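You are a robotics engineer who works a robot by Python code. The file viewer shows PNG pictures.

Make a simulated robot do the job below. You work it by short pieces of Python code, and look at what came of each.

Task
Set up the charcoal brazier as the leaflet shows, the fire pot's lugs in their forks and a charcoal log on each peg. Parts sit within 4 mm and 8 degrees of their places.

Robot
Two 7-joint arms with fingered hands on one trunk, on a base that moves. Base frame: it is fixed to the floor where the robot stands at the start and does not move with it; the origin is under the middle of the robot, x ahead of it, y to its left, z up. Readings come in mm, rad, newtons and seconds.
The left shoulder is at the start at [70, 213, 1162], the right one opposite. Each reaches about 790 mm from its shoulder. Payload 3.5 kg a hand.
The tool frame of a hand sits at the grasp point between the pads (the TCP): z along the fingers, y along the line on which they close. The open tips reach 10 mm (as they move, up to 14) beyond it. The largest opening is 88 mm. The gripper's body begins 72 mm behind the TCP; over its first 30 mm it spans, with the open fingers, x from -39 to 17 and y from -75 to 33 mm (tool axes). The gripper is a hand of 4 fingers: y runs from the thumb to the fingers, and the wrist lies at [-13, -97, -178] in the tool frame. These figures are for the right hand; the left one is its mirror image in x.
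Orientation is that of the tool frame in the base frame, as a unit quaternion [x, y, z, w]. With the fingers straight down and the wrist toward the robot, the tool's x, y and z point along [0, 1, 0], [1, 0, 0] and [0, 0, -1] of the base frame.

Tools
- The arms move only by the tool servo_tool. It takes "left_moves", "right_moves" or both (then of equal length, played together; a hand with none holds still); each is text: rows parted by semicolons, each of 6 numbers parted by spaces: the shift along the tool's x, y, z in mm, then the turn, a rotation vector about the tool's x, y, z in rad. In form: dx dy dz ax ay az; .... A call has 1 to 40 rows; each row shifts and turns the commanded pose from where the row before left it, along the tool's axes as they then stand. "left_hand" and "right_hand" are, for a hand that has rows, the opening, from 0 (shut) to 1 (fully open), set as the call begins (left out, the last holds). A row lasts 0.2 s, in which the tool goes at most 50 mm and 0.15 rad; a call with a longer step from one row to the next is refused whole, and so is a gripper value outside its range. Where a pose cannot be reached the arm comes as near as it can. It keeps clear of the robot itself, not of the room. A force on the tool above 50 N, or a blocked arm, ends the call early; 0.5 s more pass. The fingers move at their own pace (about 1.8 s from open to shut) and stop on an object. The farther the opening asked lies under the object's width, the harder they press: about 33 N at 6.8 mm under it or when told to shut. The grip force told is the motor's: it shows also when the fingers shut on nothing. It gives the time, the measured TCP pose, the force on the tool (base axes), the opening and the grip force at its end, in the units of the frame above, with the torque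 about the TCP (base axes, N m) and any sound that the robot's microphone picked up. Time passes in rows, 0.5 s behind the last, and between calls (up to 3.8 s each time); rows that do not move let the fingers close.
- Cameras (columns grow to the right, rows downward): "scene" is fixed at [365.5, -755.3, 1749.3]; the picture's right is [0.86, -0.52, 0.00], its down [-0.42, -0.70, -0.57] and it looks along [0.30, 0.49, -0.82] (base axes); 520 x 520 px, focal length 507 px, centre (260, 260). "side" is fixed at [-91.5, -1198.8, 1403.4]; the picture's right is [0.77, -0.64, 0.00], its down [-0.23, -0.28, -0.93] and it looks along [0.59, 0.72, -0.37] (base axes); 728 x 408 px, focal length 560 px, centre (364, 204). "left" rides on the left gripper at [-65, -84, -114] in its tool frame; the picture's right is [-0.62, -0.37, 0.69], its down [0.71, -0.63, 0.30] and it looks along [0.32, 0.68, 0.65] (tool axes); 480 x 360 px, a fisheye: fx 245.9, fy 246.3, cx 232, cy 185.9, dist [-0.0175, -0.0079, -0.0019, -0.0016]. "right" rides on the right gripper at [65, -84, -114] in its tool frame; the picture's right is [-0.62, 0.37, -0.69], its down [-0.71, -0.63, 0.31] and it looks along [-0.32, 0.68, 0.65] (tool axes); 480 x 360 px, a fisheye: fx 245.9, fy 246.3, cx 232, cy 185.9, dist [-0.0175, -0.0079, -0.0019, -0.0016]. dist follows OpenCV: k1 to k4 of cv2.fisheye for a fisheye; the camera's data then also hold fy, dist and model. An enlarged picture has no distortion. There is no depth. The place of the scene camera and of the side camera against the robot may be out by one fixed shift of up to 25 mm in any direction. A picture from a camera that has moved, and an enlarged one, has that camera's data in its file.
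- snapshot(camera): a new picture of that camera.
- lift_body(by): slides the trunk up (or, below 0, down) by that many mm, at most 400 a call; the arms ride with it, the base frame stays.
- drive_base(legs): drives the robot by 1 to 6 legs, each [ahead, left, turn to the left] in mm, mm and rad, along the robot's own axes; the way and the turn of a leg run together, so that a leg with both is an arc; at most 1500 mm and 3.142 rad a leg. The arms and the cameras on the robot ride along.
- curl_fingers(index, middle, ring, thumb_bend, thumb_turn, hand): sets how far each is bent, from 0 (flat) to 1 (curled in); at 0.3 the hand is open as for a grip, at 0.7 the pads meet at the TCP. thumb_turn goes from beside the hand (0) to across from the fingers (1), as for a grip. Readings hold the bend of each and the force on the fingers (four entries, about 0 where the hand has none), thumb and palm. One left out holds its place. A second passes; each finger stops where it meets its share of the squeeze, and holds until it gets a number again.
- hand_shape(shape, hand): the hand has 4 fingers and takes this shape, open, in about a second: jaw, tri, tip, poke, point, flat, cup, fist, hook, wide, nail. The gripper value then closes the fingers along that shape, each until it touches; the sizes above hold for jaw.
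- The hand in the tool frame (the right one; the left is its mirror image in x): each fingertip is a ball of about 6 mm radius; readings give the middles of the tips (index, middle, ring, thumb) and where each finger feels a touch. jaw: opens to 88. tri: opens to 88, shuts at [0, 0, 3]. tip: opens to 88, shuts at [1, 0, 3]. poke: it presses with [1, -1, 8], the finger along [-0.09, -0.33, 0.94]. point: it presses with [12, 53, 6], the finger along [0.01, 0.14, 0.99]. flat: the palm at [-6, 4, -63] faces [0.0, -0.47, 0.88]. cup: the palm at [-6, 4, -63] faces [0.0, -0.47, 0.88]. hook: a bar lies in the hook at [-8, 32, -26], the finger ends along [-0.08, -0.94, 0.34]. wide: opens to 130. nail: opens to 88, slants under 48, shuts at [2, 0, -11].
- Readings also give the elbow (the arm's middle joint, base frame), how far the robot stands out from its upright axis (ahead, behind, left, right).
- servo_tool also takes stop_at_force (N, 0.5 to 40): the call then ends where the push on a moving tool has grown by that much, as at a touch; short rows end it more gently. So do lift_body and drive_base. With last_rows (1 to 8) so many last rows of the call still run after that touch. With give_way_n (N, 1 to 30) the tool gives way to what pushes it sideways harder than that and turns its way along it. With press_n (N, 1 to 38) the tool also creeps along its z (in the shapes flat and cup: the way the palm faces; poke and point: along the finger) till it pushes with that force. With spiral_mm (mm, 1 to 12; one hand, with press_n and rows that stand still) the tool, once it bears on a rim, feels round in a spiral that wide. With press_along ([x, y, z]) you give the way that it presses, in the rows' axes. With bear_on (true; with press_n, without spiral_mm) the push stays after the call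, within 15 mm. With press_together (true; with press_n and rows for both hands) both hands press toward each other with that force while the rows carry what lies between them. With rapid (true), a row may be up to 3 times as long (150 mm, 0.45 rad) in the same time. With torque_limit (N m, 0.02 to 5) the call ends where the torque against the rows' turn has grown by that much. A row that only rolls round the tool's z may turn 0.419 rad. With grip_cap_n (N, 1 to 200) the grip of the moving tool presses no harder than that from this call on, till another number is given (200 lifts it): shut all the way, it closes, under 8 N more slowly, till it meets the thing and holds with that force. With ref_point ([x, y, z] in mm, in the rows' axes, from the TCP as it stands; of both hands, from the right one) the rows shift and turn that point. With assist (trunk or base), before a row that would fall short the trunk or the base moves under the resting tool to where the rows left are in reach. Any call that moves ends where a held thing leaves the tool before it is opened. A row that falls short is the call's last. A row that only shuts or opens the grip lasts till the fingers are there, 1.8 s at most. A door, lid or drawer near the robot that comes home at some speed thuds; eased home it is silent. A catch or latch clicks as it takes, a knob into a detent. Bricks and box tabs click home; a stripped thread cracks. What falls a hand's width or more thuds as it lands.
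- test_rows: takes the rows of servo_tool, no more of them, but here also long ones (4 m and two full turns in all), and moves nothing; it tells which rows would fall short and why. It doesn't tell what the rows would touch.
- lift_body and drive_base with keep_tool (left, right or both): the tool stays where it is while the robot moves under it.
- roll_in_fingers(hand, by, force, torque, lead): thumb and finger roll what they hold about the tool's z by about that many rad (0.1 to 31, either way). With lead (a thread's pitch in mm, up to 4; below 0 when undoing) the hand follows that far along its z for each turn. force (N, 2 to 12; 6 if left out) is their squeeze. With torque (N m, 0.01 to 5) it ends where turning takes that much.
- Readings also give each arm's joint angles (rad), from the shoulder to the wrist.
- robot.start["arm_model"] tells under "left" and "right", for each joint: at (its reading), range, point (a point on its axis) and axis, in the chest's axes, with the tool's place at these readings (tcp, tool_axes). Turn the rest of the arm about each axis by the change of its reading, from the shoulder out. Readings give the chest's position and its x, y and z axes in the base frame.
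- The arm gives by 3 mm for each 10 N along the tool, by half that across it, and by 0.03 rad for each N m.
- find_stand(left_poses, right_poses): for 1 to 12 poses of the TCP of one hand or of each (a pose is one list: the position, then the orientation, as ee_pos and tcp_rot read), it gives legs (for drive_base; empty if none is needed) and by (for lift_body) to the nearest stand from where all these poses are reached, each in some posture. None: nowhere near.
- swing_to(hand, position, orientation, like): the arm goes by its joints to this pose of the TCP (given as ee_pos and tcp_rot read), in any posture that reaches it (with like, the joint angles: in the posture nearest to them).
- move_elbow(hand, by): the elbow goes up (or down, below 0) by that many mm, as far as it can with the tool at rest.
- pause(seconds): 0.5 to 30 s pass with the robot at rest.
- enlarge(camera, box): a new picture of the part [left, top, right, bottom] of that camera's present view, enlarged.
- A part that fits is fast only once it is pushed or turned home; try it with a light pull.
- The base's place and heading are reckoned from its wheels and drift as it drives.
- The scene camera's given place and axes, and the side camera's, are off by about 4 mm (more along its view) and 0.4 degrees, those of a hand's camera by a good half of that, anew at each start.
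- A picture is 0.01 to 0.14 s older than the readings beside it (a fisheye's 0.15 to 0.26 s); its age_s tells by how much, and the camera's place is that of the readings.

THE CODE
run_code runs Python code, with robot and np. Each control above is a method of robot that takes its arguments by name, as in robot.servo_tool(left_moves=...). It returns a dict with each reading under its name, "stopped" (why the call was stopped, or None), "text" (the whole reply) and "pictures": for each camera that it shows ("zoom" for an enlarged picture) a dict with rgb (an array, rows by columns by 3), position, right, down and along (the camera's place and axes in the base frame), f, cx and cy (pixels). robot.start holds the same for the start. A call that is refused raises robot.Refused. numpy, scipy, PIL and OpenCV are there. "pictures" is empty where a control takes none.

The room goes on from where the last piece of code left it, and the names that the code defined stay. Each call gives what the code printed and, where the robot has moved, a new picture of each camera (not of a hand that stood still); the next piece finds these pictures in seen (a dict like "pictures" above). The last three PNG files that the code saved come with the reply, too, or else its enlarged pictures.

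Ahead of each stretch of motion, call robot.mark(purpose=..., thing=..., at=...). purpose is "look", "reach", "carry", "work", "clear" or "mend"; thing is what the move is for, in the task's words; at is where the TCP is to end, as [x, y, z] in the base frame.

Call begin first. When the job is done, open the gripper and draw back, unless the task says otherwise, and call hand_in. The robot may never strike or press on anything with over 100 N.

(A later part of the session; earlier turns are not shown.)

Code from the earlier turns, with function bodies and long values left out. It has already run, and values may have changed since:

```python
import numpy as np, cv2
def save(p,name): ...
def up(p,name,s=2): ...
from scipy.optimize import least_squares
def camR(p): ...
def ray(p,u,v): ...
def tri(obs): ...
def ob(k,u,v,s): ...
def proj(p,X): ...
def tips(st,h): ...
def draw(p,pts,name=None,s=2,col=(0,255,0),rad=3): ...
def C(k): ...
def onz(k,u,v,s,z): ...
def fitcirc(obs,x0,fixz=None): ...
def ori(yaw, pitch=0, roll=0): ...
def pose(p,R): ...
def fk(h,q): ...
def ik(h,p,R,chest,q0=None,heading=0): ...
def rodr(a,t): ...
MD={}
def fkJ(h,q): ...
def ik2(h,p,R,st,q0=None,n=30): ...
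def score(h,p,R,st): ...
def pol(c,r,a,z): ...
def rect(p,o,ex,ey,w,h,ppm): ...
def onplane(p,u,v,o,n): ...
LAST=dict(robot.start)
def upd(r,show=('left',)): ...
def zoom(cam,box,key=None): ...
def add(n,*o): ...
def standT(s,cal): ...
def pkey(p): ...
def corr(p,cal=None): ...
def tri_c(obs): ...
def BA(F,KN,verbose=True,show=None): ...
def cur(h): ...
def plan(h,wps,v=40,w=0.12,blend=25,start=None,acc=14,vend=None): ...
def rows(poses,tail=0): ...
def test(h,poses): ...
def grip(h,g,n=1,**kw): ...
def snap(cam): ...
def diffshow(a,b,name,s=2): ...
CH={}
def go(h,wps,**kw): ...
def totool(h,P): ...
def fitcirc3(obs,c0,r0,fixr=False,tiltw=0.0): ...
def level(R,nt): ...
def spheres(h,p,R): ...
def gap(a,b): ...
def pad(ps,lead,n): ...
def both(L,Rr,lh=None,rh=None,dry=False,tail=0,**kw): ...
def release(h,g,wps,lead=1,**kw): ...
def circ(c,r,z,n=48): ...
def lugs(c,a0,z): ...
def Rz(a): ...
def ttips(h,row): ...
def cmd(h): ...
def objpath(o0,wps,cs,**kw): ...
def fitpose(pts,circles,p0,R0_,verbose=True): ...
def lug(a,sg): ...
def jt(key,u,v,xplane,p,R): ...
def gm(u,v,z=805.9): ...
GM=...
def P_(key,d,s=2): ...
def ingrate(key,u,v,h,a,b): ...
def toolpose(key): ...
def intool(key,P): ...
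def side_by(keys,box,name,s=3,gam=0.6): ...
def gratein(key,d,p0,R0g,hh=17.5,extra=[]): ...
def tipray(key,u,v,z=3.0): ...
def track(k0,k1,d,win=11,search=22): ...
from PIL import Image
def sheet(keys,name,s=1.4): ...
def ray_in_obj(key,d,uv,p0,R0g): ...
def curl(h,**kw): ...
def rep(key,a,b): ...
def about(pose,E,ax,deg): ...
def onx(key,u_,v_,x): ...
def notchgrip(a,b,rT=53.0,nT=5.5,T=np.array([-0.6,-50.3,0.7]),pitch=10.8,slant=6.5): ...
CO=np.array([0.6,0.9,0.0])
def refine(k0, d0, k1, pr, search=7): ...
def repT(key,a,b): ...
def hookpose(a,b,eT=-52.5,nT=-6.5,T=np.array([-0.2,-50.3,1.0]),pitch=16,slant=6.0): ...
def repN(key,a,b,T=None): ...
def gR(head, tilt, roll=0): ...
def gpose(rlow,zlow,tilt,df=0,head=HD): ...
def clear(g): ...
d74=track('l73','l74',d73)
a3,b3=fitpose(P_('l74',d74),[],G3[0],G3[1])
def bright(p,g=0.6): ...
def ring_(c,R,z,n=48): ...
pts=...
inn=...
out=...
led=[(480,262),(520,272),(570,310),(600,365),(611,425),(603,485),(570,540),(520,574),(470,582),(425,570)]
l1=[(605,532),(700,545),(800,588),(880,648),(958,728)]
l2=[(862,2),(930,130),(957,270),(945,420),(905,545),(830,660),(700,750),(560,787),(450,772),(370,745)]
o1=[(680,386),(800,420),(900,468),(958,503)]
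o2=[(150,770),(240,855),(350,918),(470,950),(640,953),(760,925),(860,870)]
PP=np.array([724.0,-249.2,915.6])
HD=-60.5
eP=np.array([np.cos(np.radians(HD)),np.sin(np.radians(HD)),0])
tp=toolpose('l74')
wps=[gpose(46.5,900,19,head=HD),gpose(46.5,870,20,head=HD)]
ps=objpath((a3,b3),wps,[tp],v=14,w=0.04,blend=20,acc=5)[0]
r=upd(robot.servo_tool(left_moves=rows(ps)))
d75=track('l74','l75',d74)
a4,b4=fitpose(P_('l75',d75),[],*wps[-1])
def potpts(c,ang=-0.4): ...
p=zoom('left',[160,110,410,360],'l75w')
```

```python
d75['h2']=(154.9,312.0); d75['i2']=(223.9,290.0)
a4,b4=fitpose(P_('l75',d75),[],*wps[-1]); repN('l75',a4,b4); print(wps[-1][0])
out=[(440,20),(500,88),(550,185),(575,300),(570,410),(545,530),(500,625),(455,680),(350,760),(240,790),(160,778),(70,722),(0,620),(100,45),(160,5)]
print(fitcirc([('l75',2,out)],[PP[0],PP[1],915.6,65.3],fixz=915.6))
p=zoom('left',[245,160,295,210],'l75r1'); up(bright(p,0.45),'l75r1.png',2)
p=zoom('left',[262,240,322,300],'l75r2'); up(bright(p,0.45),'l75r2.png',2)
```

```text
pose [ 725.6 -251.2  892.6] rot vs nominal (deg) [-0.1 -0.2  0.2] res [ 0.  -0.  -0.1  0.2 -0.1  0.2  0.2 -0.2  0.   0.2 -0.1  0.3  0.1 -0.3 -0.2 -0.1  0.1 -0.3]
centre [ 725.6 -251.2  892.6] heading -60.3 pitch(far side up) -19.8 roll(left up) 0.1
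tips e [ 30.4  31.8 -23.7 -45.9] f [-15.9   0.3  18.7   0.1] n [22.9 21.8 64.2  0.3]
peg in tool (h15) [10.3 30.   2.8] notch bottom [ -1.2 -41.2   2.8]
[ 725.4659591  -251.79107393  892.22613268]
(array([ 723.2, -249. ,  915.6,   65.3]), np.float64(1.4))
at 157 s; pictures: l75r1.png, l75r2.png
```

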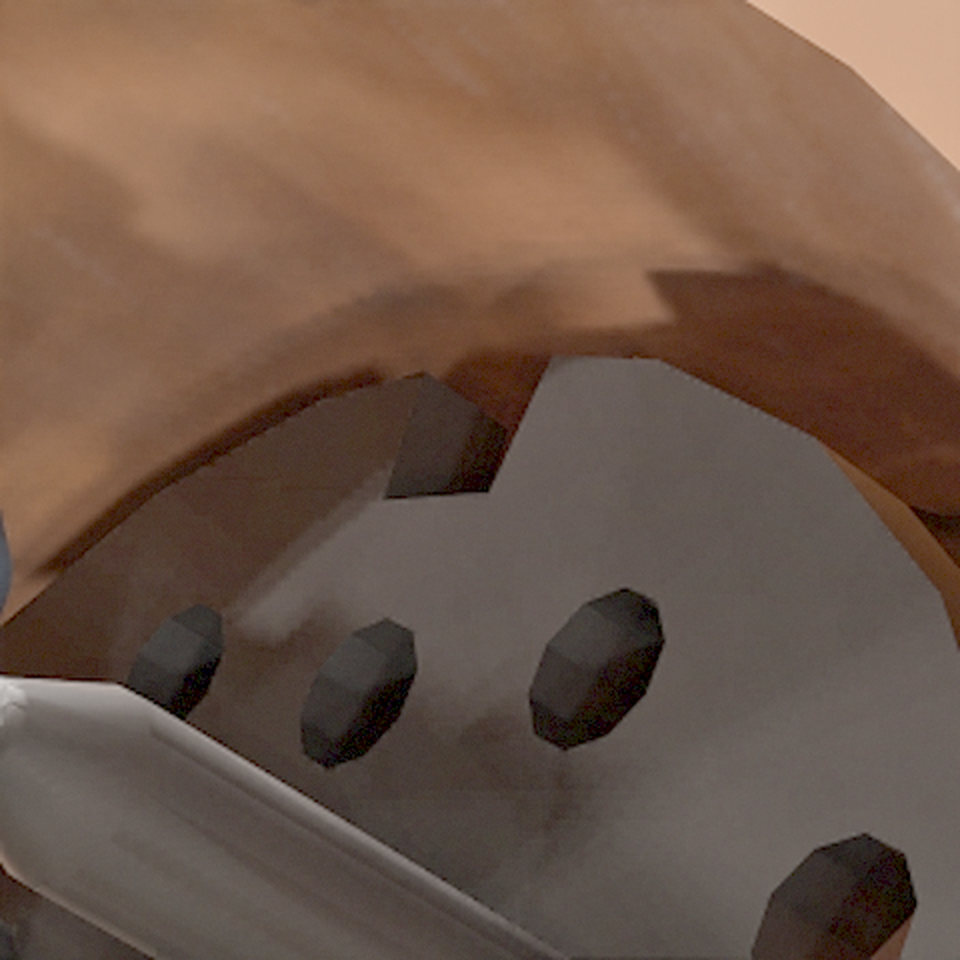

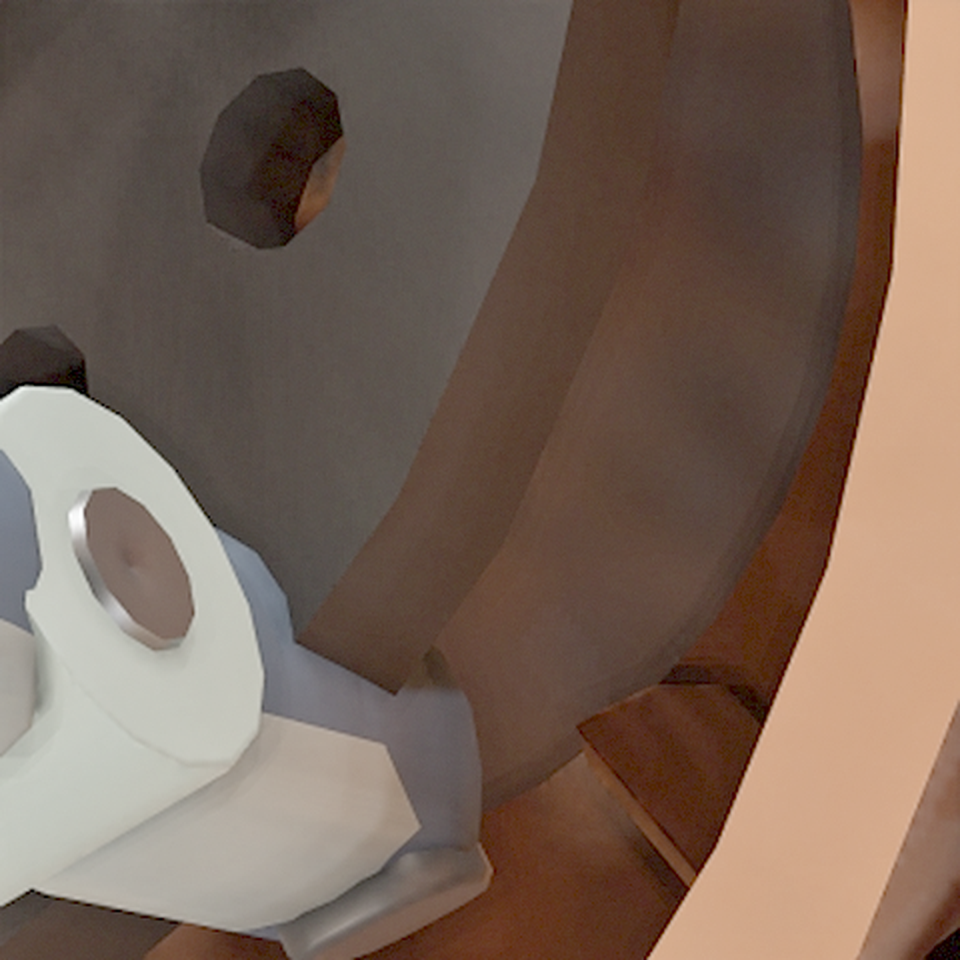

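```python
PP=np.array([723.4,-249.0,915.6]); tp=toolpose('l75')
wps=[gpose(46.5,866,20,head=HD),gpose(46.5,858.7,20,head=HD)]
ps=objpath((a4,b4),wps,[tp],v=3.5,w=0.04,blend=3,acc=3)[0]
robot.mark(purpose='carry',thing='grate',at=[float(x) for x in (ps[-1][0]-CO).round()])
r=upd(robot.servo_tool(left_moves=rows(ps),stop_at_force=5))
print(len(ps)-1,r['left_fingertips'],r['left_finger forces'],r['left_bend'],r.get('left_touch'))
for l in r['text'].split('\n'):
    if not any(l.startswith(x) for x in ('left_','right_','clock','trunk','robot x','stands out','chest','at ')): print('  >',l)
p=zoom('left',[185,150,385,350],'l76'); up(bright(p,0.6),'l76a.png',2)
d76=refine('l75',d75,'l76',d75); print(d76)
a5,b5=fitpose(P_('l76',d76),[],*wps[-1]); repN('l76',a5,b5); print(wps[-1][0])
p=zoom('left',[245,160,295,210],'l76r1'); up(bright(p,0.45),'l76r1.png',2)
```

```text
t=158.2 stopped=None
 left pos [720.0, -253.1, 892.7] yaw -69.4 z-axis [-0.078  0.037 -0.996] F [1.0, 0.3, -2.0] M [-0.03, 0.01, 0.02] grip 65.9/15.4N
5 [[-4.7, 37.2, 3.2], [11.5, 35.6, 3.9], [20.6, -7.7, -53.1], [-1.5, -43.9, 2.7]] [0.0, 11.8, 0.0, 0.1, 20.0, 0.0] [0.42, 0.43, 1.0, 0.34, 0.97] [None, [9.9, 32.9, 2.8], None, [-1.6, -40.8, 0.3]]
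  > left joints allow a turn about the tool's z of: [0.873, -1.571]
{'c': (243.7, 326.2), 'n1': (295.1, 186.6), 'h2': (156.7, 313.7), 'i2': (223.7, 289.4), 'h7': (402.7, 239.2), 'h6': (363.6, 366.9), 'i4': (270.9, 381.3), 'i5': (290.8, 301.9), 'h8': (349.1, 181.7)}
pose [ 724.8 -251.1  881.8] rot vs nominal (deg) [-0.4  1.3  0.8] res [ 0.   0.1 -0.   0.2 -0.2  0.1  0.2 -0.  -0.   0.1 -0.1  0.2  0.2 -0.3 -0.2 -0.1  0.1 -0.3]
centre [ 724.8 -251.1  881.8] heading -60.2 pitch(far side up) -20.3 roll(left up) -1.3
tips e [ 30.5  31.9 -23.5 -45.7] f [-16.2  -0.   17.6   0.4] n [22.5 21.7 64.4  0.1]
peg in tool (h15) [10.5 29.9  2.7] notch bottom [ -1.5 -41.3   2.6]
[ 724.8659591  -251.59107393  880.92613268]
at 158 s; pictures: scene, left, side, l76a.png, l76r1.png
```

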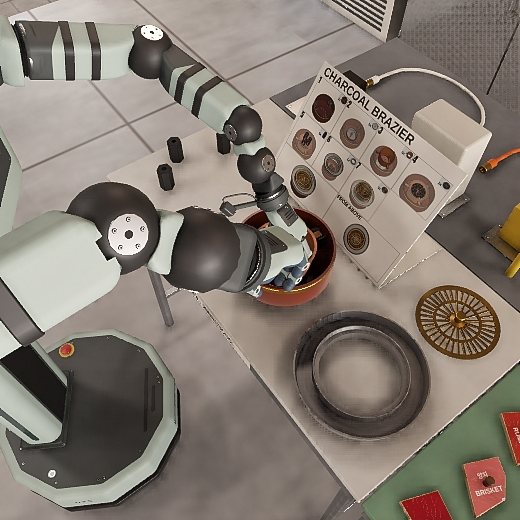

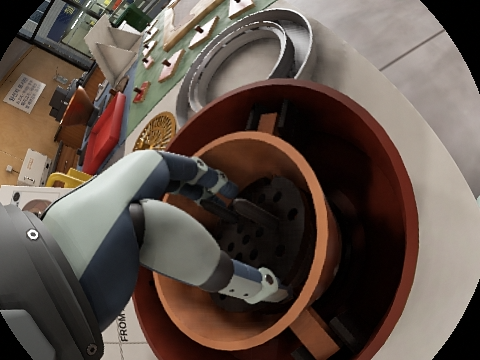

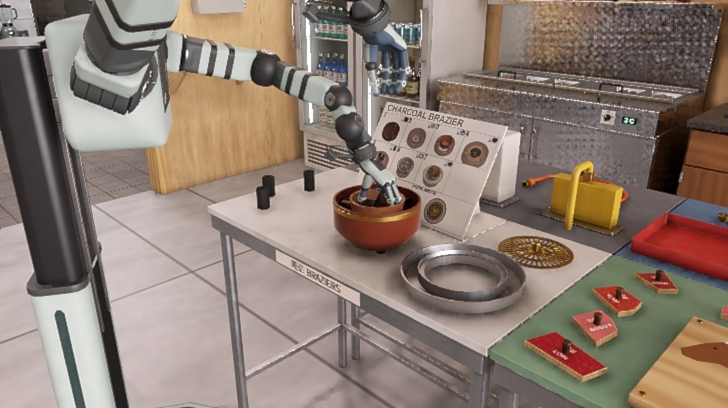

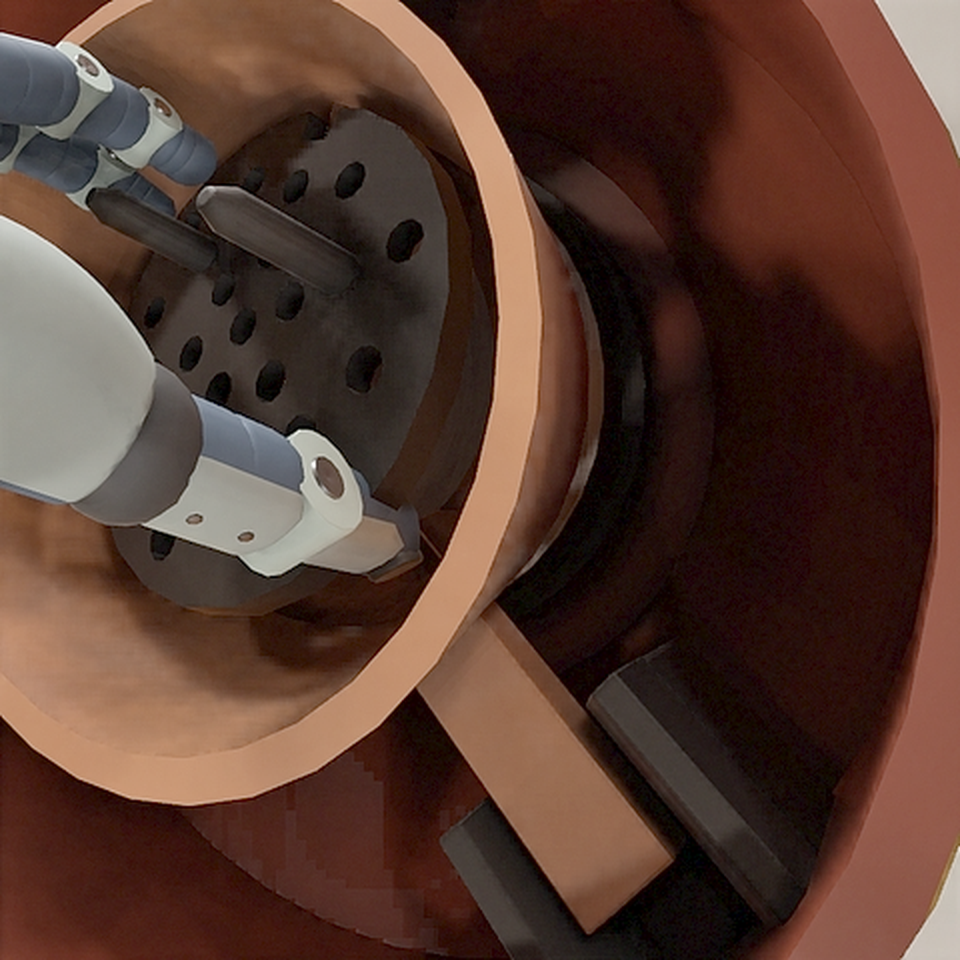

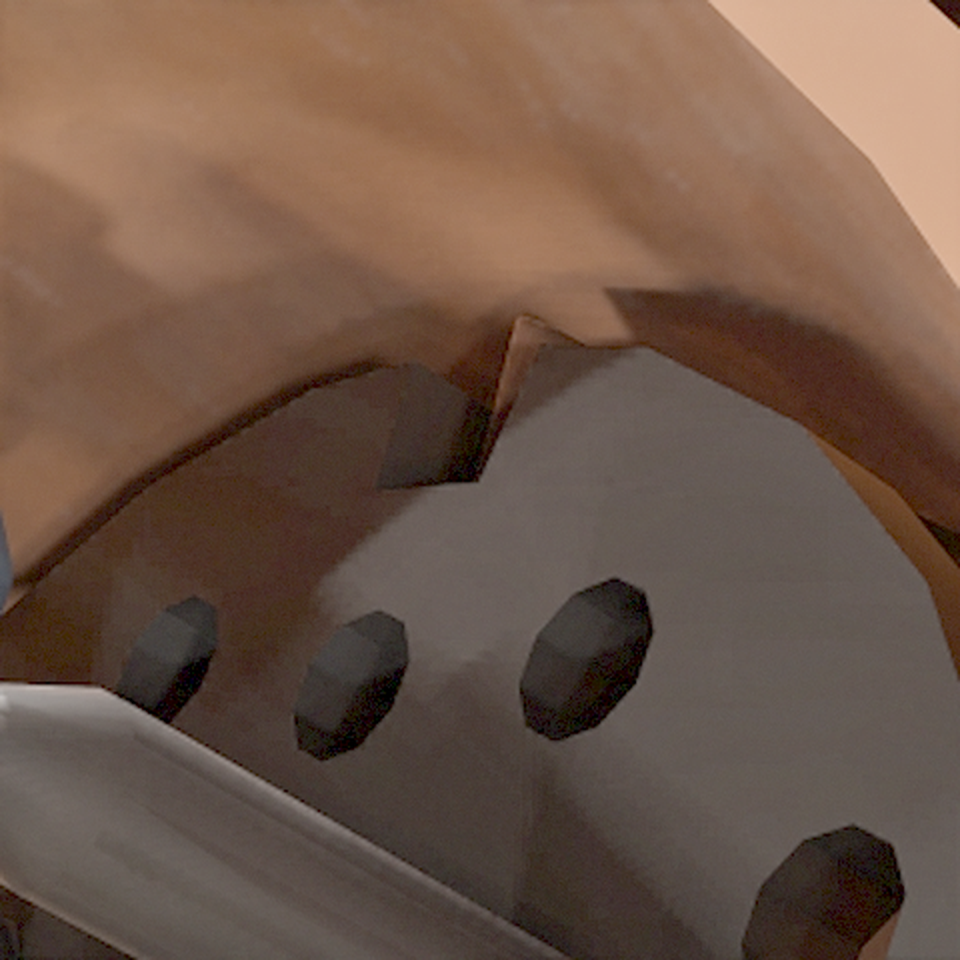

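```python
def onpl(k,u,v,P0,nn,s=2):
    p=C(k); d=ray(p,u/s,v/s); o=p['position']; return o+d*((np.array(P0)-o)@nn)/(d@nn)
out=[(340,0),(400,45),(470,120)]
out=[(400,5),(470,80),(515,160),(542,290),(540,390),(520,510),(475,612),(420,686),(310,772),(195,804),(100,788),(20,735),(40,30)]
pc,_=fitcirc([('l76',2,out)],[PP[0],PP[1],915.6,65.3],fixz=915.6); print(pc,_)
nn=b5.apply([0,0,1])
for nm,u,v in (('bottom near',478,482),('bottom far',379,489),('outer near',541,346),('outer far',412,365)):
    P=onpl('l76r1',u,v,a5,nn); print(nm,b5.inv().apply(P-a5).round(1),P.round(1))
for nm,u,v in (('crest at wall',522,318),('crest',495,415)):
    for z in (871,873,875,877):
        P=onz('l76r1',u,v,2,z); print(nm,z,b5.inv().apply(P-a5).round(1),'r %.1f ang %.1f'%(np.hypot(*(P-pc[:3])[:2]),np.degrees(np.arctan2(P[1]-pc[1],P[0]-pc[0]))%360))
for k,(ca,cb) in enumerate([(a5,b5)]):
    for A_ in (-0.4,119.6,239.6):
        print(A_,[ (b5.inv().apply(pol(pc,r_,A_,z)-a5)).round(1) for r_,z in ((42,873),(48,873),(48,868))])
```

```text
[ 724.7 -250.2  915.6   66.4] 2.2
bottom near [40.8 -4.   0. ] [ 700.5 -283.7  876.8]
bottom far [41.   3.7 -0. ] [ 706.8 -287.3  874.4]
outer near [48. -5.  0.] [ 695.9 -289.3  876. ]
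outer far [48.   4.8  0. ] [ 704.1 -293.7  872.9]
crest at wall 871 [51.7  1.1 -2.7] r 51.3 ang 239.4
crest at wall 873 [50.7 -0.8 -1.3] r 50.7 ang 237.8
crest at wall 875 [49.8 -2.7  0. ] r 50.1 ang 236.2
crest at wall 877 [48.9 -4.7  1.3] r 49.5 ang 234.6
crest 871 [46.6  1.4 -3.4] r 46.2 ang 239.6
crest 873 [45.8 -0.5 -2. ] r 45.7 ang 237.9
crest 875 [44.9 -2.4 -0.7] r 45.1 ang 236.1
crest 877 [44.  -4.3  0.7] r 44.6 ang 234.3
-0.4 [array([-20.7,  37.5,  -0.3]), array([-23.8,  42.5,   0.9]), array([-23. ,  44.1,  -3.8])]
119.6 [array([-19.4, -31.6, -23.1]), array([-22.3, -36.4, -25.2]), array([-21.6, -34.9, -29.9])]
239.6 [array([42.2,  0.9, -2.2]), array([48.1,  0.7, -1.3]), array([48.9,  2.3, -5.9])]
at 158 s; pictures: none, as the robot has not moved
```

```python
robot.mark(purpose='clear',thing='grate',at=[720,-253,893])
r=curl('left',middle=0.39,thumb_bend=0.28)
for l in r['text'].split('\n'):
    if not any(l.startswith(x) for x in ('left_','right_','clock','trunk','robot x','stands out','chest','at ')): print('  >',l)
p=zoom('left',[185,150,385,350],'l77'); up(bright(p,0.55),'l77a.png',2)
```

```text
t=159.5 stopped=None
 left pos [719.6, -253.0, 892.5] yaw -69.3 z-axis [-0.076  0.037 -0.996] F [-0.4, 0.0, 0.4] M [0.02, -0.04, 0.0] grip 72.2/0.2N
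  tips [[-4.7, 37.2, 3.2], [12.1, 38.1, 4.6], [20.6, -7.7, -53.1], [1.0, -50.2, 0.7]] 
  forces [0.1, 0.1, 0.1, 0.0, 0.2, 0.0] bend [0.42, 0.41, 1.0, 0.34, 0.99] 
  touch None
at 159 s; pictures: scene, left, side, l77a.png
```

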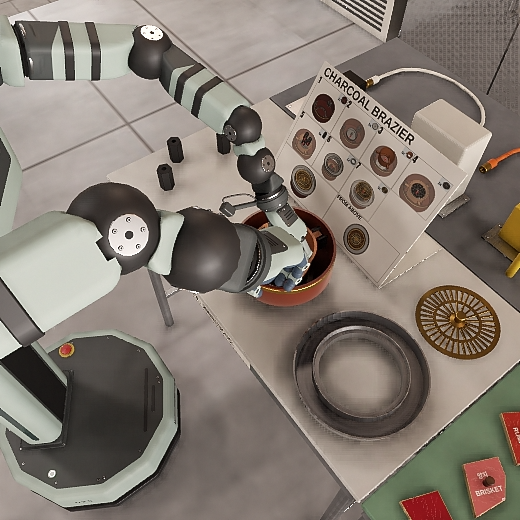

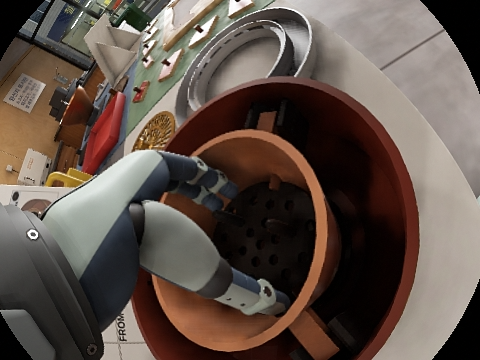

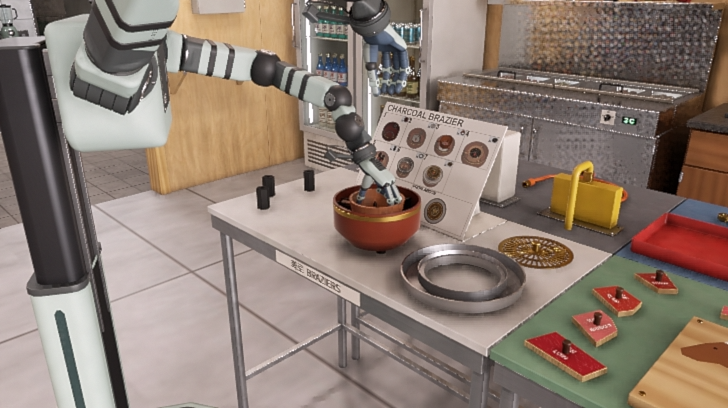

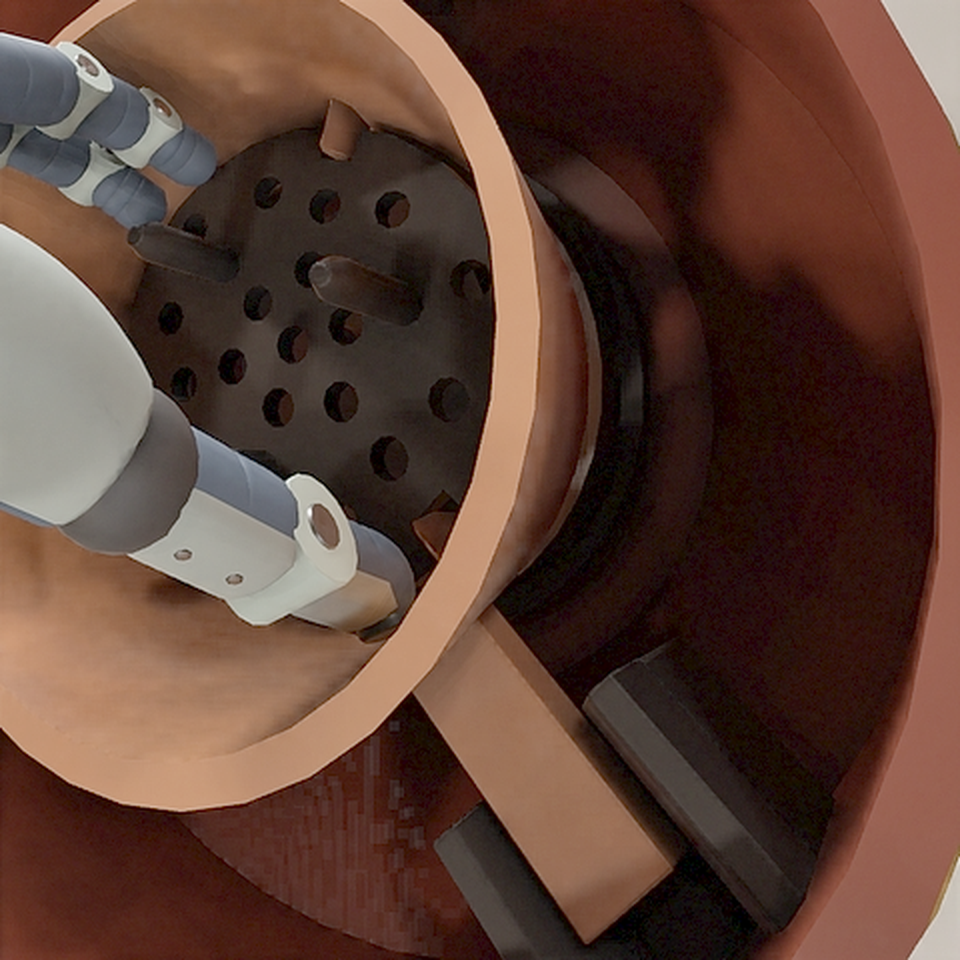

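```python
p=zoom('left',[185,150,385,350],'l78')
gs=(np.array([723.4,-249.3,865.]),gR(HD,0))
pr={n:proj(C('l78'),gs[0]+gs[1].apply(GM[n]))[0]*2 for n in GM}
print({n:v.round() for n,v in pr.items()})
im=draw(bright(C('l78'),0.5),[gs[0]+gs[1].apply(GM[n]) for n in GM],None,2); im=im.crop((100,80,560,640)).resize((920,1120),Image.LANCZOS); im.save('l78o.png')
```

```text
{'c': array([300., 349.]), 'h1': array([275., 196.]), 'h2': array([176., 321.]), 'h3': array([195., 461.]), 'h4': array([252., 548.]), 'h5': array([346., 530.]), 'h6': array([457., 407.]), 'h7': array([479., 286.]), 'h8': array([401., 213.]), 'n1': array([333., 209.]), 'n2': array([189., 387.]), 'n3': array([396., 464.]), 'i1': array([318., 273.]), 'i2': array([264., 306.]), 'i3': array([285., 411.]), 'i4': array([348., 407.]), 'i5': array([353., 330.]), 'p1': array([142., 239.]), 'p2': array([171., 474.]), 'p3': array([330., 280.]), 'N1+': array([333., 128.]), 'N1-': array([371., 131.]), 'N2+': array([134., 428.]), 'N2-': array([130., 386.]), 'N3+': array([487., 530.]), 'N3-': array([449., 570.]), 'h9': array([201., 230.])}
at 159 s; pictures: l78o.png
```

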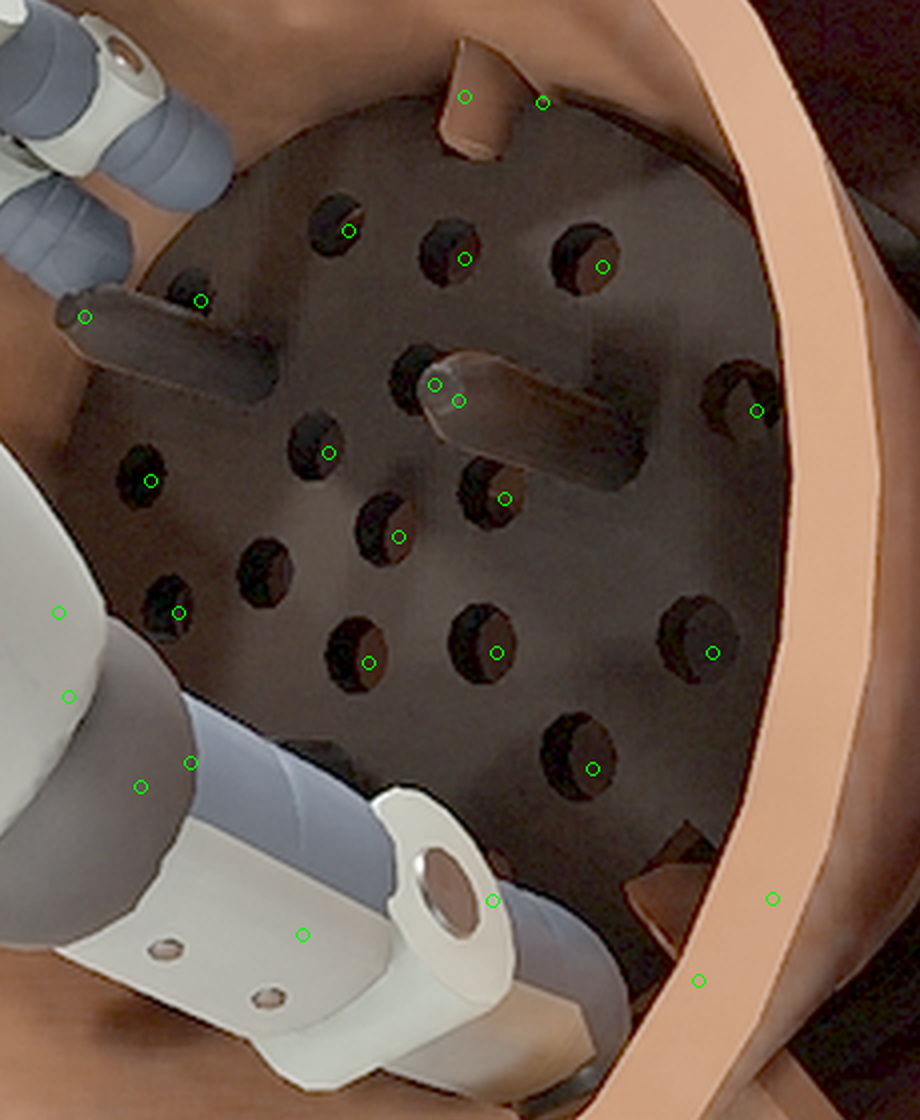

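```python
raw={'h1':(337,225),'n1':(450,253),'h8':(586,260),'h7':(741,402),'i2':(316,446),'c':(386,530),'i5':(491,491),'h2':(142,477),'n2':(167,608),'i3':(357,655),'i4':(483,644),'h6':(698,640),'n3':(579,757),'p1':(68,313),'p3':(440,388)}
d78={n:(100+u/2,80+v/2) for n,(u,v) in raw.items()}
aG,bG=fitpose(P_('l78',d78),[],*gs); repN('l78',aG,bG)
print('pegs',[ (aG+bG.apply(GM[n])).round(1) for n in ('p1','p2','p3')])
LOGS={'A':np.array([625.1,124.6]),'B':np.array([687.7,198.8]),'C':np.array([808.7,162.7])}
sc=robot.snapshot(camera='scene')['pictures']['scene']
for n,c in LOGS.items():
    u,v=proj(sc,[c[0],c[1],835])[0]; print(n,u,v)
ims=[]
for n,c in LOGS.items():
    u,v=proj(sc,[c[0],c[1],835])[0]; p=zoom('scene',[u-22,v-22,u+22,v+22],'c78'+n); print(p['rgb'].shape,p['f'])
    im=draw(bright(C('c78'+n),0.45),[[c[0],c[1],859.8]],None,1); ims.append(np.array(im))
Image.fromarray(np.hstack(ims)).save('logs78.png')
```

```text
pose [ 724.3 -250.3  865.7] rot vs nominal (deg) [0.1 0.2 0.4] res [-0.1  0.1  0.  -0.1  0.1 -0.2 -0.1 -0.2  0.  -0.   0.   0.   0.  -0.  -0.1  0.1  0.1  0.  -0.  -0.  -0.  -0.  -0.1  0.2 -0.1  0.1  0.3 -0.1  0.   0.1]
centre [ 724.3 -250.3  865.7] heading -60.1 pitch(far side up) -0.2 roll(left up) -0.1
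tips e [ 35.7  39.2  -0.8 -49.3] f [-16.6  -0.3  18.1   3.4] n [27.9 25.6 85.2 35.1]
peg in tool (h15) [10.5 25.3  9.7] notch bottom [  0.5 -41.8  34.5]
pegs [array([ 737.4, -272.8,  896.2]), array([ 737.5, -227.8,  896.2]), array([ 698.4, -250.3,  896.3])]
A 165.67340271165878 178.46989609756997
B 175.45264696253852 151.53937362922522
C 223.16438647667914 143.09328563359404
(520, 520, 3) 5992.9
(520, 520, 3) 5992.9
(520, 520, 3) 5992.9
at 159 s; pictures: logs78.png
```

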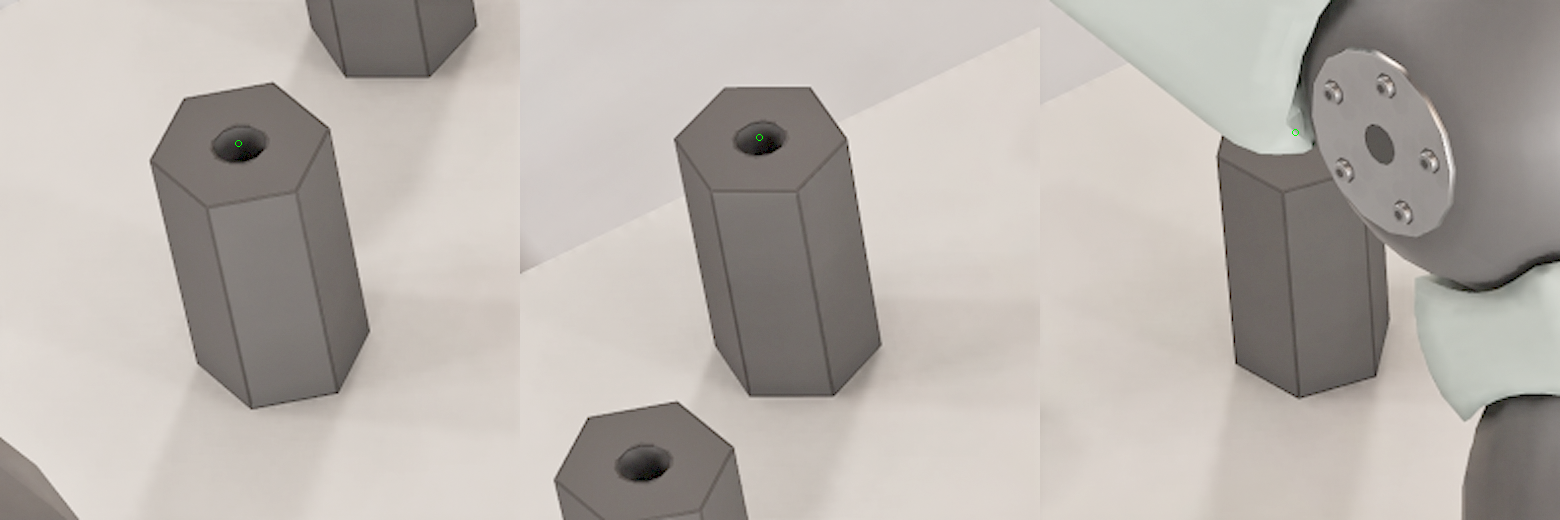

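```python
def hexpts(c,ang,z,R=18.5): return np.array([pol(c,R,ang+60*k,z) for k in range(6)])
def fithex(key,top,bot,c0,a0,s=1):
    P=[onz(key,u,v,s,859.8) for u,v in top]+[onz(key,u,v,s,800) for u,v in bot]; P=np.array(P)[:,:2]
    def res(x):
        H=hexpts(x[:2],x[2],0,x[3])[:,:2]; return np.concatenate([p_-H[np.argmin(np.linalg.norm(H-p_,axis=1))] for p_ in P])
    s_=least_squares(res,[c0[0],c0[1],a0,18.5]); print(key,s_.x.round(1),np.abs(s_.fun).max().round(1)); return s_.x
LG={}
LG['A']=fithex('c78A',[(185,99),(273,83),(330,129),(297,191),(208,207),(150,160)],[(197,361),(253,408),(337,392),(369,331)],LOGS['A'],43.5)
LG['B']=fithex('c78B',[(u-520,v) for u,v in [(726,88),(811,88),(847,139),(797,191),(711,191),(674,140)]],[(u-520,v) for u,v in [(715,345),(751,396),(834,396),(881,344)]],LOGS['B'],33)
LG['C']=fithex('c78C',[(u-1040,v) for u,v in [(1217,156),(1283,192)]],[(u-1040,v) for u,v in [(1236,362),(1300,398),(1376,376),(1390,319)]],LOGS['C'],51)
PEG={300:np.array([737.4,-272.8]),60:np.array([737.5,-227.8]),180:np.array([698.4,-250.3])}
st=(191.4,-42.9,1261.3,-25.3); q0=np.array(LAST['left_joint angles'])
for n in 'ABC':
    for k in (0,1,2):
        ps_=LG[n][2]-30-60*k
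        o=[ik2('left',[LG[n][0],LG[n][1],z],ori(ps_),st,q0,60) for z in (853,900,990)]
        print(n,'%.1f'%ps_,[(round(x[1],1),round(x[2],2)) for x in o],o[0][0].round(2))
for n,c in PEG.items():
    for ps_ in (30,-30,-90):
        o=[ik2('left',[c[0],c[1],z],ori(ps_),st,q0,60) for z in (919,990)]
        print(n,ps_,[(round(x[1],1),round(x[2],2)) for x in o],o[0][0].round(2),o[0][3][3].round())
print(MD['left']['lo'],MD['left']['hi'])
```

```text
c78A [625.2 124.3  42.7  18.2] 0.4
c78B [687.6 198.2  28.7  18.3] 0.2
c78C [808.8 162.1  50.8  18.3] 0.2
A 12.7 [(np.float64(0.0), np.float64(0.24)), (np.float64(0.0), np.float64(0.1)), (np.float64(56.9), np.float64(0.0))] [1.66 0.94 0.53 2.27 0.92 1.14 0.31]
A -47.3 [(np.float64(0.0), np.float64(0.37)), (np.float64(0.0), np.float64(0.26)), (np.float64(0.0), np.float64(0.09))] [ 1.86  1.67  0.43  2.14  0.13  0.31 -1.9 ]
A -107.3 [(np.float64(0.0), np.float64(0.53)), (np.float64(0.0), np.float64(0.43)), (np.float64(0.0), np.float64(0.32))] [ 1.99  1.24  0.23  1.81  0.25 -0.47 -2.47]
B -1.3 [(np.float64(0.0), np.float64(0.45)), (np.float64(0.0), np.float64(0.34)), (np.float64(0.0), np.float64(0.19))] [ 1.86  1.63  0.46  2.07  0.18  0.72 -1.2 ]
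B -61.3 [(np.float64(0.0), np.float64(0.77)), (np.float64(0.0), np.float64(0.67)), (np.float64(0.0), np.float64(0.46))] [ 1.89  1.65  0.55  1.75  0.34 -0.21 -2.12]
B -121.3 [(np.float64(0.0), np.float64(0.59)), (np.float64(0.0), np.float64(0.56)), (np.float64(0.0), np.float64(0.45))] [ 1.87  0.96 -0.06  1.37 -0.24 -0.92 -2.42]
C 20.8 [(np.float64(0.0), np.float64(0.84)), (np.float64(0.0), np.float64(0.71)), (np.float64(0.0), np.float64(0.48))] [ 1.74  0.97  0.58  1.64  0.63  0.6  -0.15]
C -39.2 [(np.float64(0.0), np.float64(0.98)), (np.float64(0.0), np.float64(0.93)), (np.float64(0.0), np.float64(0.75))] [ 1.72  1.21  0.53  1.48  0.04 -0.07 -1.45]
C -99.2 [(np.float64(0.0), np.float64(0.33)), (np.float64(0.0), np.float64(0.51)), (np.float64(0.0), np.float64(0.69))] [ 1.46  0.92  0.53  0.83 -0.16 -1.05 -2.03]
300 30 [(np.float64(0.0), np.float64(-0.15)), (np.float64(0.0), np.float64(-0.32))] [ 1.24 -0.29  2.15  0.35  1.13  1.36 -0.41] [ 537.  -89. 1187.]
300 -30 [(np.float64(0.0), np.float64(0.49)), (np.float64(0.0), np.float64(0.5))] [ 1.68  0.09  0.93  1.31  0.74  0.34 -0.4 ] [ 611.   -3. 1277.]
300 -90 [(np.float64(0.0), np.float64(0.6)), (np.float64(0.0), np.float64(0.66))] [ 1.64  0.21  0.83  1.1   0.23 -0.37 -1.45] [ 626.   33. 1263.]
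60 30 [(np.float64(0.0), np.float64(0.06)), (np.float64(0.0), np.float64(0.07))] [ 1.64 -0.34  0.65  0.86  1.26 -0.13  0.65] [ 540. -100. 1259.]
60 -30 [(np.float64(0.0), np.float64(0.62)), (np.float64(0.0), np.float64(0.64))] [ 1.73  0.22  0.88  1.5   0.7   0.41 -0.38] [ 625.   34. 1290.]
60 -90 [(np.float64(0.0), np.float64(0.75)), (np.float64(0.0), np.float64(0.8))] [ 1.68  0.35  0.81  1.28  0.22 -0.32 -1.5 ] [ 635.   73. 1274.]
180 30 [(np.float64(14.7), np.float64(0.0)), (np.float64(5.5), np.float64(0.0))] [ 1.64 -0.4   0.67  0.88  1.31 -0.15  0.72] [ 527. -111. 1259.]
180 -30 [(np.float64(0.0), np.float64(0.53)), (np.float64(0.0), np.float64(0.54))] [ 1.72  0.13  0.92  1.55  0.79  0.46 -0.26] [ 616.   10. 1290.]
180 -90 [(np.float64(0.0), np.float64(0.72)), (np.float64(0.0), np.float64(0.77))] [ 1.7   0.32  0.84  1.39  0.24 -0.2  -1.44] [ 633.   64. 1279.]
[-1.15192 -0.40143 -2.56563  0.03491 -1.46608 -2.00713 -3.00197] [2.96706 2.56563 2.56563 2.51327 1.46608 2.00713 3.00197]
at 159 s; pictures: none, as the robot has not moved
```

```python
p0,r0=cur('left'); CH.pop('left',None)
RA=ori(LG['A'][2]-90); tA=np.array([LG['A'][0],LG['A'][1],886.])-CO
wps=[(p0+[0.5,-1,58],None),(np.array([690,-130,958.]),ori(-60)),(np.array([630,105,925.]),RA),(tA,RA)]
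ps=plan('left',wps,v=45,blend=30); test('left',ps); print(np.array([p_ for p_,_ in ps]).round())
```

```text
15 rows: every row is in reach
left fingertips at the last pose, as now bent (base frame): [[647.0, 92.0, 882.0], [661.0, 103.0, 881.0], [636.0, 143.0, 938.0], [594.0, 161.0, 884.0]]
[[ 720. -253.  892.]
 [ 720. -253.  900.]
 [ 720. -253.  920.]
 [ 717. -242.  949.]
 [ 707. -201.  954.]
 [ 697. -159.  956.]
 [ 687. -118.  956.]
 [ 676.  -76.  950.]
 [ 666.  -35.  945.]
 [ 655.    6.  939.]
 [ 645.   47.  933.]
 [ 636.   81.  928.]
 [ 630.  105.  918.]
 [ 627.  116.  901.]
 [ 625.  121.  890.]
 [ 625.  123.  886.]]
at 159 s; pictures: scene, side
```

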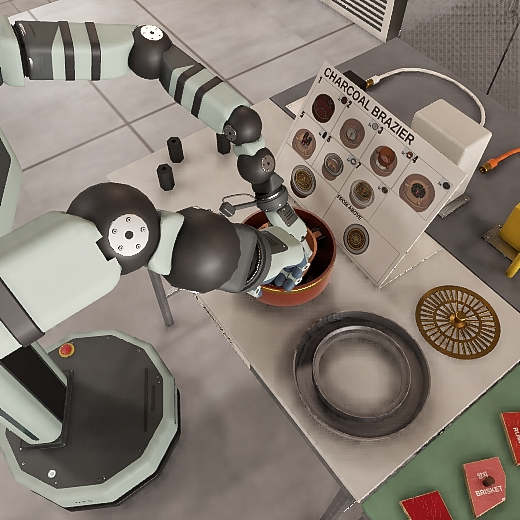

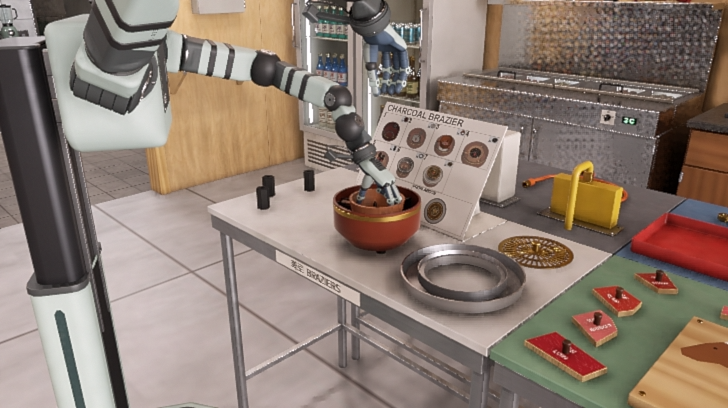

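```python
robot.mark(purpose='reach',thing='charcoal log',at=[625,123,886])
r=go('left',wps,v=45,blend=30,grip=0.66)
print(r['left_shape'],r['left_fingertips'],r['left_bend'],r['left_joint angles'])
p=zoom('left',[200,130,380,310],'l80'); draw(bright(C('l80'),0.6),np.r_[hexpts(LG['A'],LG['A'][2],859.8,18.3),hexpts(LG['A'],LG['A'][2],800,18.3)],'l80o.png',2)
```

```text
t=163.5 stopped=None
 left pos [624.2, 122.9, 883.8] yaw -47.4 z-axis [-0.    -0.004 -1.   ] F [0.2, -0.2, 0.8] M [-0.01, -0.02, 0.03] grip 56.7/0.1N
  rows 15 err [-0.4 -0.5 -2.2] [-0.26  0.02 -0.13]
  > left joints allow a turn about the tool's z of: [1.396, -0.698]
  vs chain [-0.4 -0.5 -2.2] [-0.26  0.02 -0.13]
tri [[-7.1, 35.6, 2.6], [6.8, 34.0, 2.6], [21.1, -6.4, -45.5], [-0.4, -34.9, 2.3]] [0.44, 0.44, 0.95, 0.45, 0.99] [1.117, 1.695, 1.232, 2.227, 0.182, 0.304, -1.833]
at 164 s; pictures: scene, left, side, l80o.png
```

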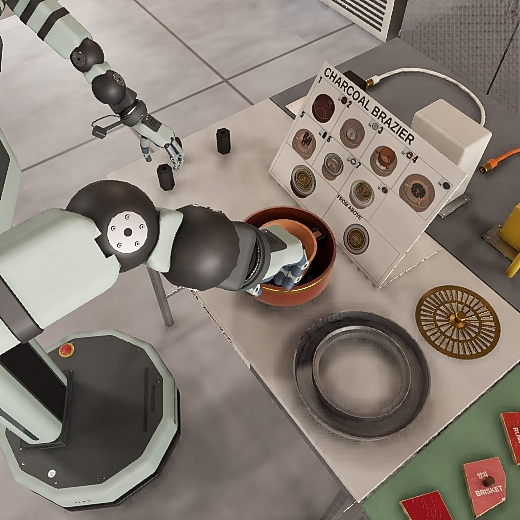

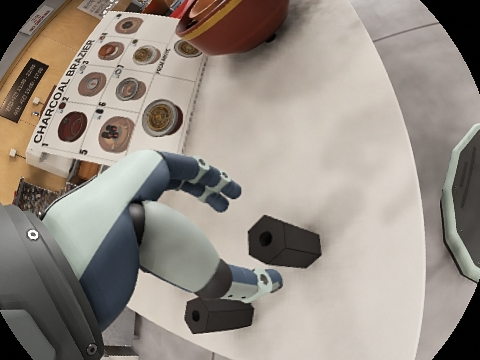

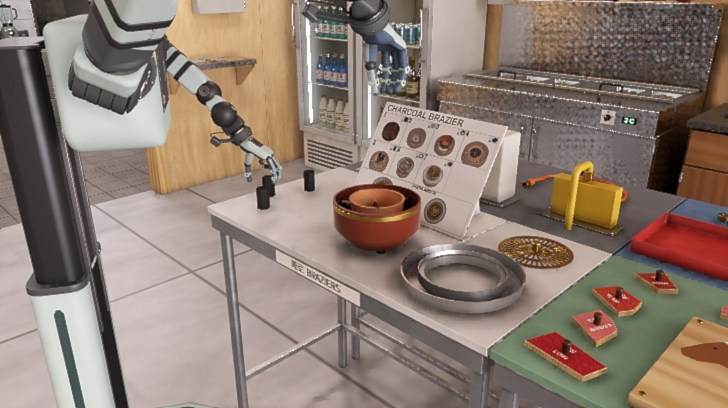

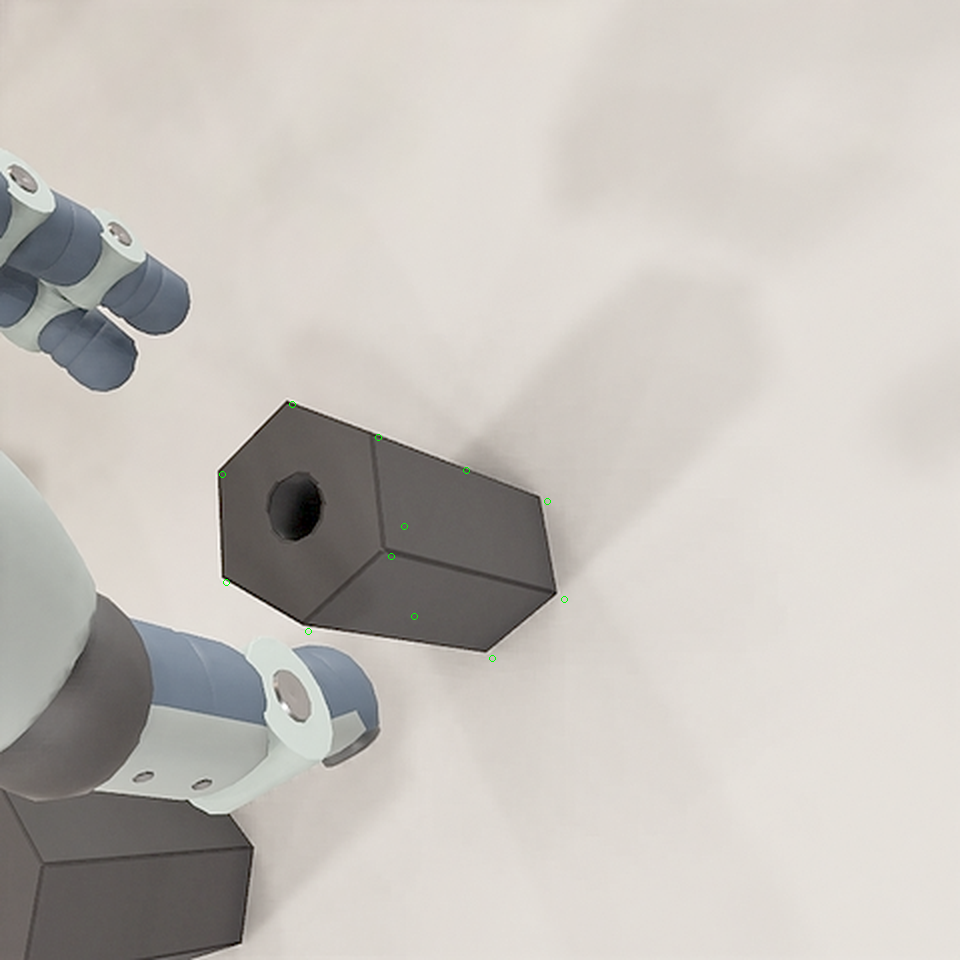

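```python
x=fithex('l80',[(287,401),(372,434),(384,550),(303,624),(223,577),(218,470)],[(540,496),(557,593),(486,652)],LG['A'],LG['A'][2],s=2)
def picklog(key,x,z=853.5):
    tp=toolpose(key); psi=np.degrees(np.arctan2(*tp[1].apply([0,1,0])[[1,0]])); psi=psi+((x[2]-30-psi+30)%60-30)
    R=ori(psi); tgt=np.array([x[0],x[1],z])+R.apply(CO); print('psi',round(psi,1),'move',(tgt-tp[0]).round(1))
    robot.mark(purpose='reach',thing='charcoal log',at=[float(v) for v in np.round([x[0],x[1],z])])
    r=go('left',[(tgt+[0,0,14],R),(tgt,R)],start=tp,v=18,acc=10,blend=8,grip=0.47)
    return r
r=picklog('l80',x)
r=grip('left',0.0,1,grip_cap_n=8)
print(r.get('left_touch'))
p=zoom('left',[200,130,380,310],'l81'); up(bright(p,0.6),'l81a.png',2)
```

```text
l80 [626.5 123.5  42.9  18.1] 0.2
psi -47.1 move [  0.    0.2 -30.7]
t=164.7 stopped=None
 left pos [626.1, 122.7, 855.4] yaw -46.9 z-axis [ 0.005  0.004 -1.   ] F [-0.2, 0.4, 0.4] M [0.01, 0.02, -0.03] grip 41.0/0.0N
  rows 4 err [-1.4 -0.5  1.9] [ 0.23 -0.28  0.21]
  > left joints allow a turn about the tool's z of: [1.396, -0.873]
  vs chain [ 1.5 -1.   0.1] [-0.06 -0.4  -0.08]
t=165.8 stopped=None
 left pos [626.1, 122.5, 855.8] yaw -46.9 z-axis [ 0.005  0.004 -1.   ] F [-0.3, 0.1, 0.0] M [0.0, 0.04, -0.02] grip 27.9/8.0N
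  tips [[-7.6, 18.9, 4.2], [7.4, 20.0, 2.3], [20.6, -5.6, -47.8], [-0.2, -22.3, 3.6]] [1.8, 1.2, 0.0, 0.0, 3.3, 0.0] [0.58, 0.57, 0.95, 0.57, 1.0]
  > left joints allow a turn about the tool's z of: [1.396, -0.873]
[[-7.0, 14.9, 3.7], [7.0, 15.1, 3.9], None, [0.3, -17.1, 2.2]]
at 166 s; pictures: scene, left, side, l81a.png
```

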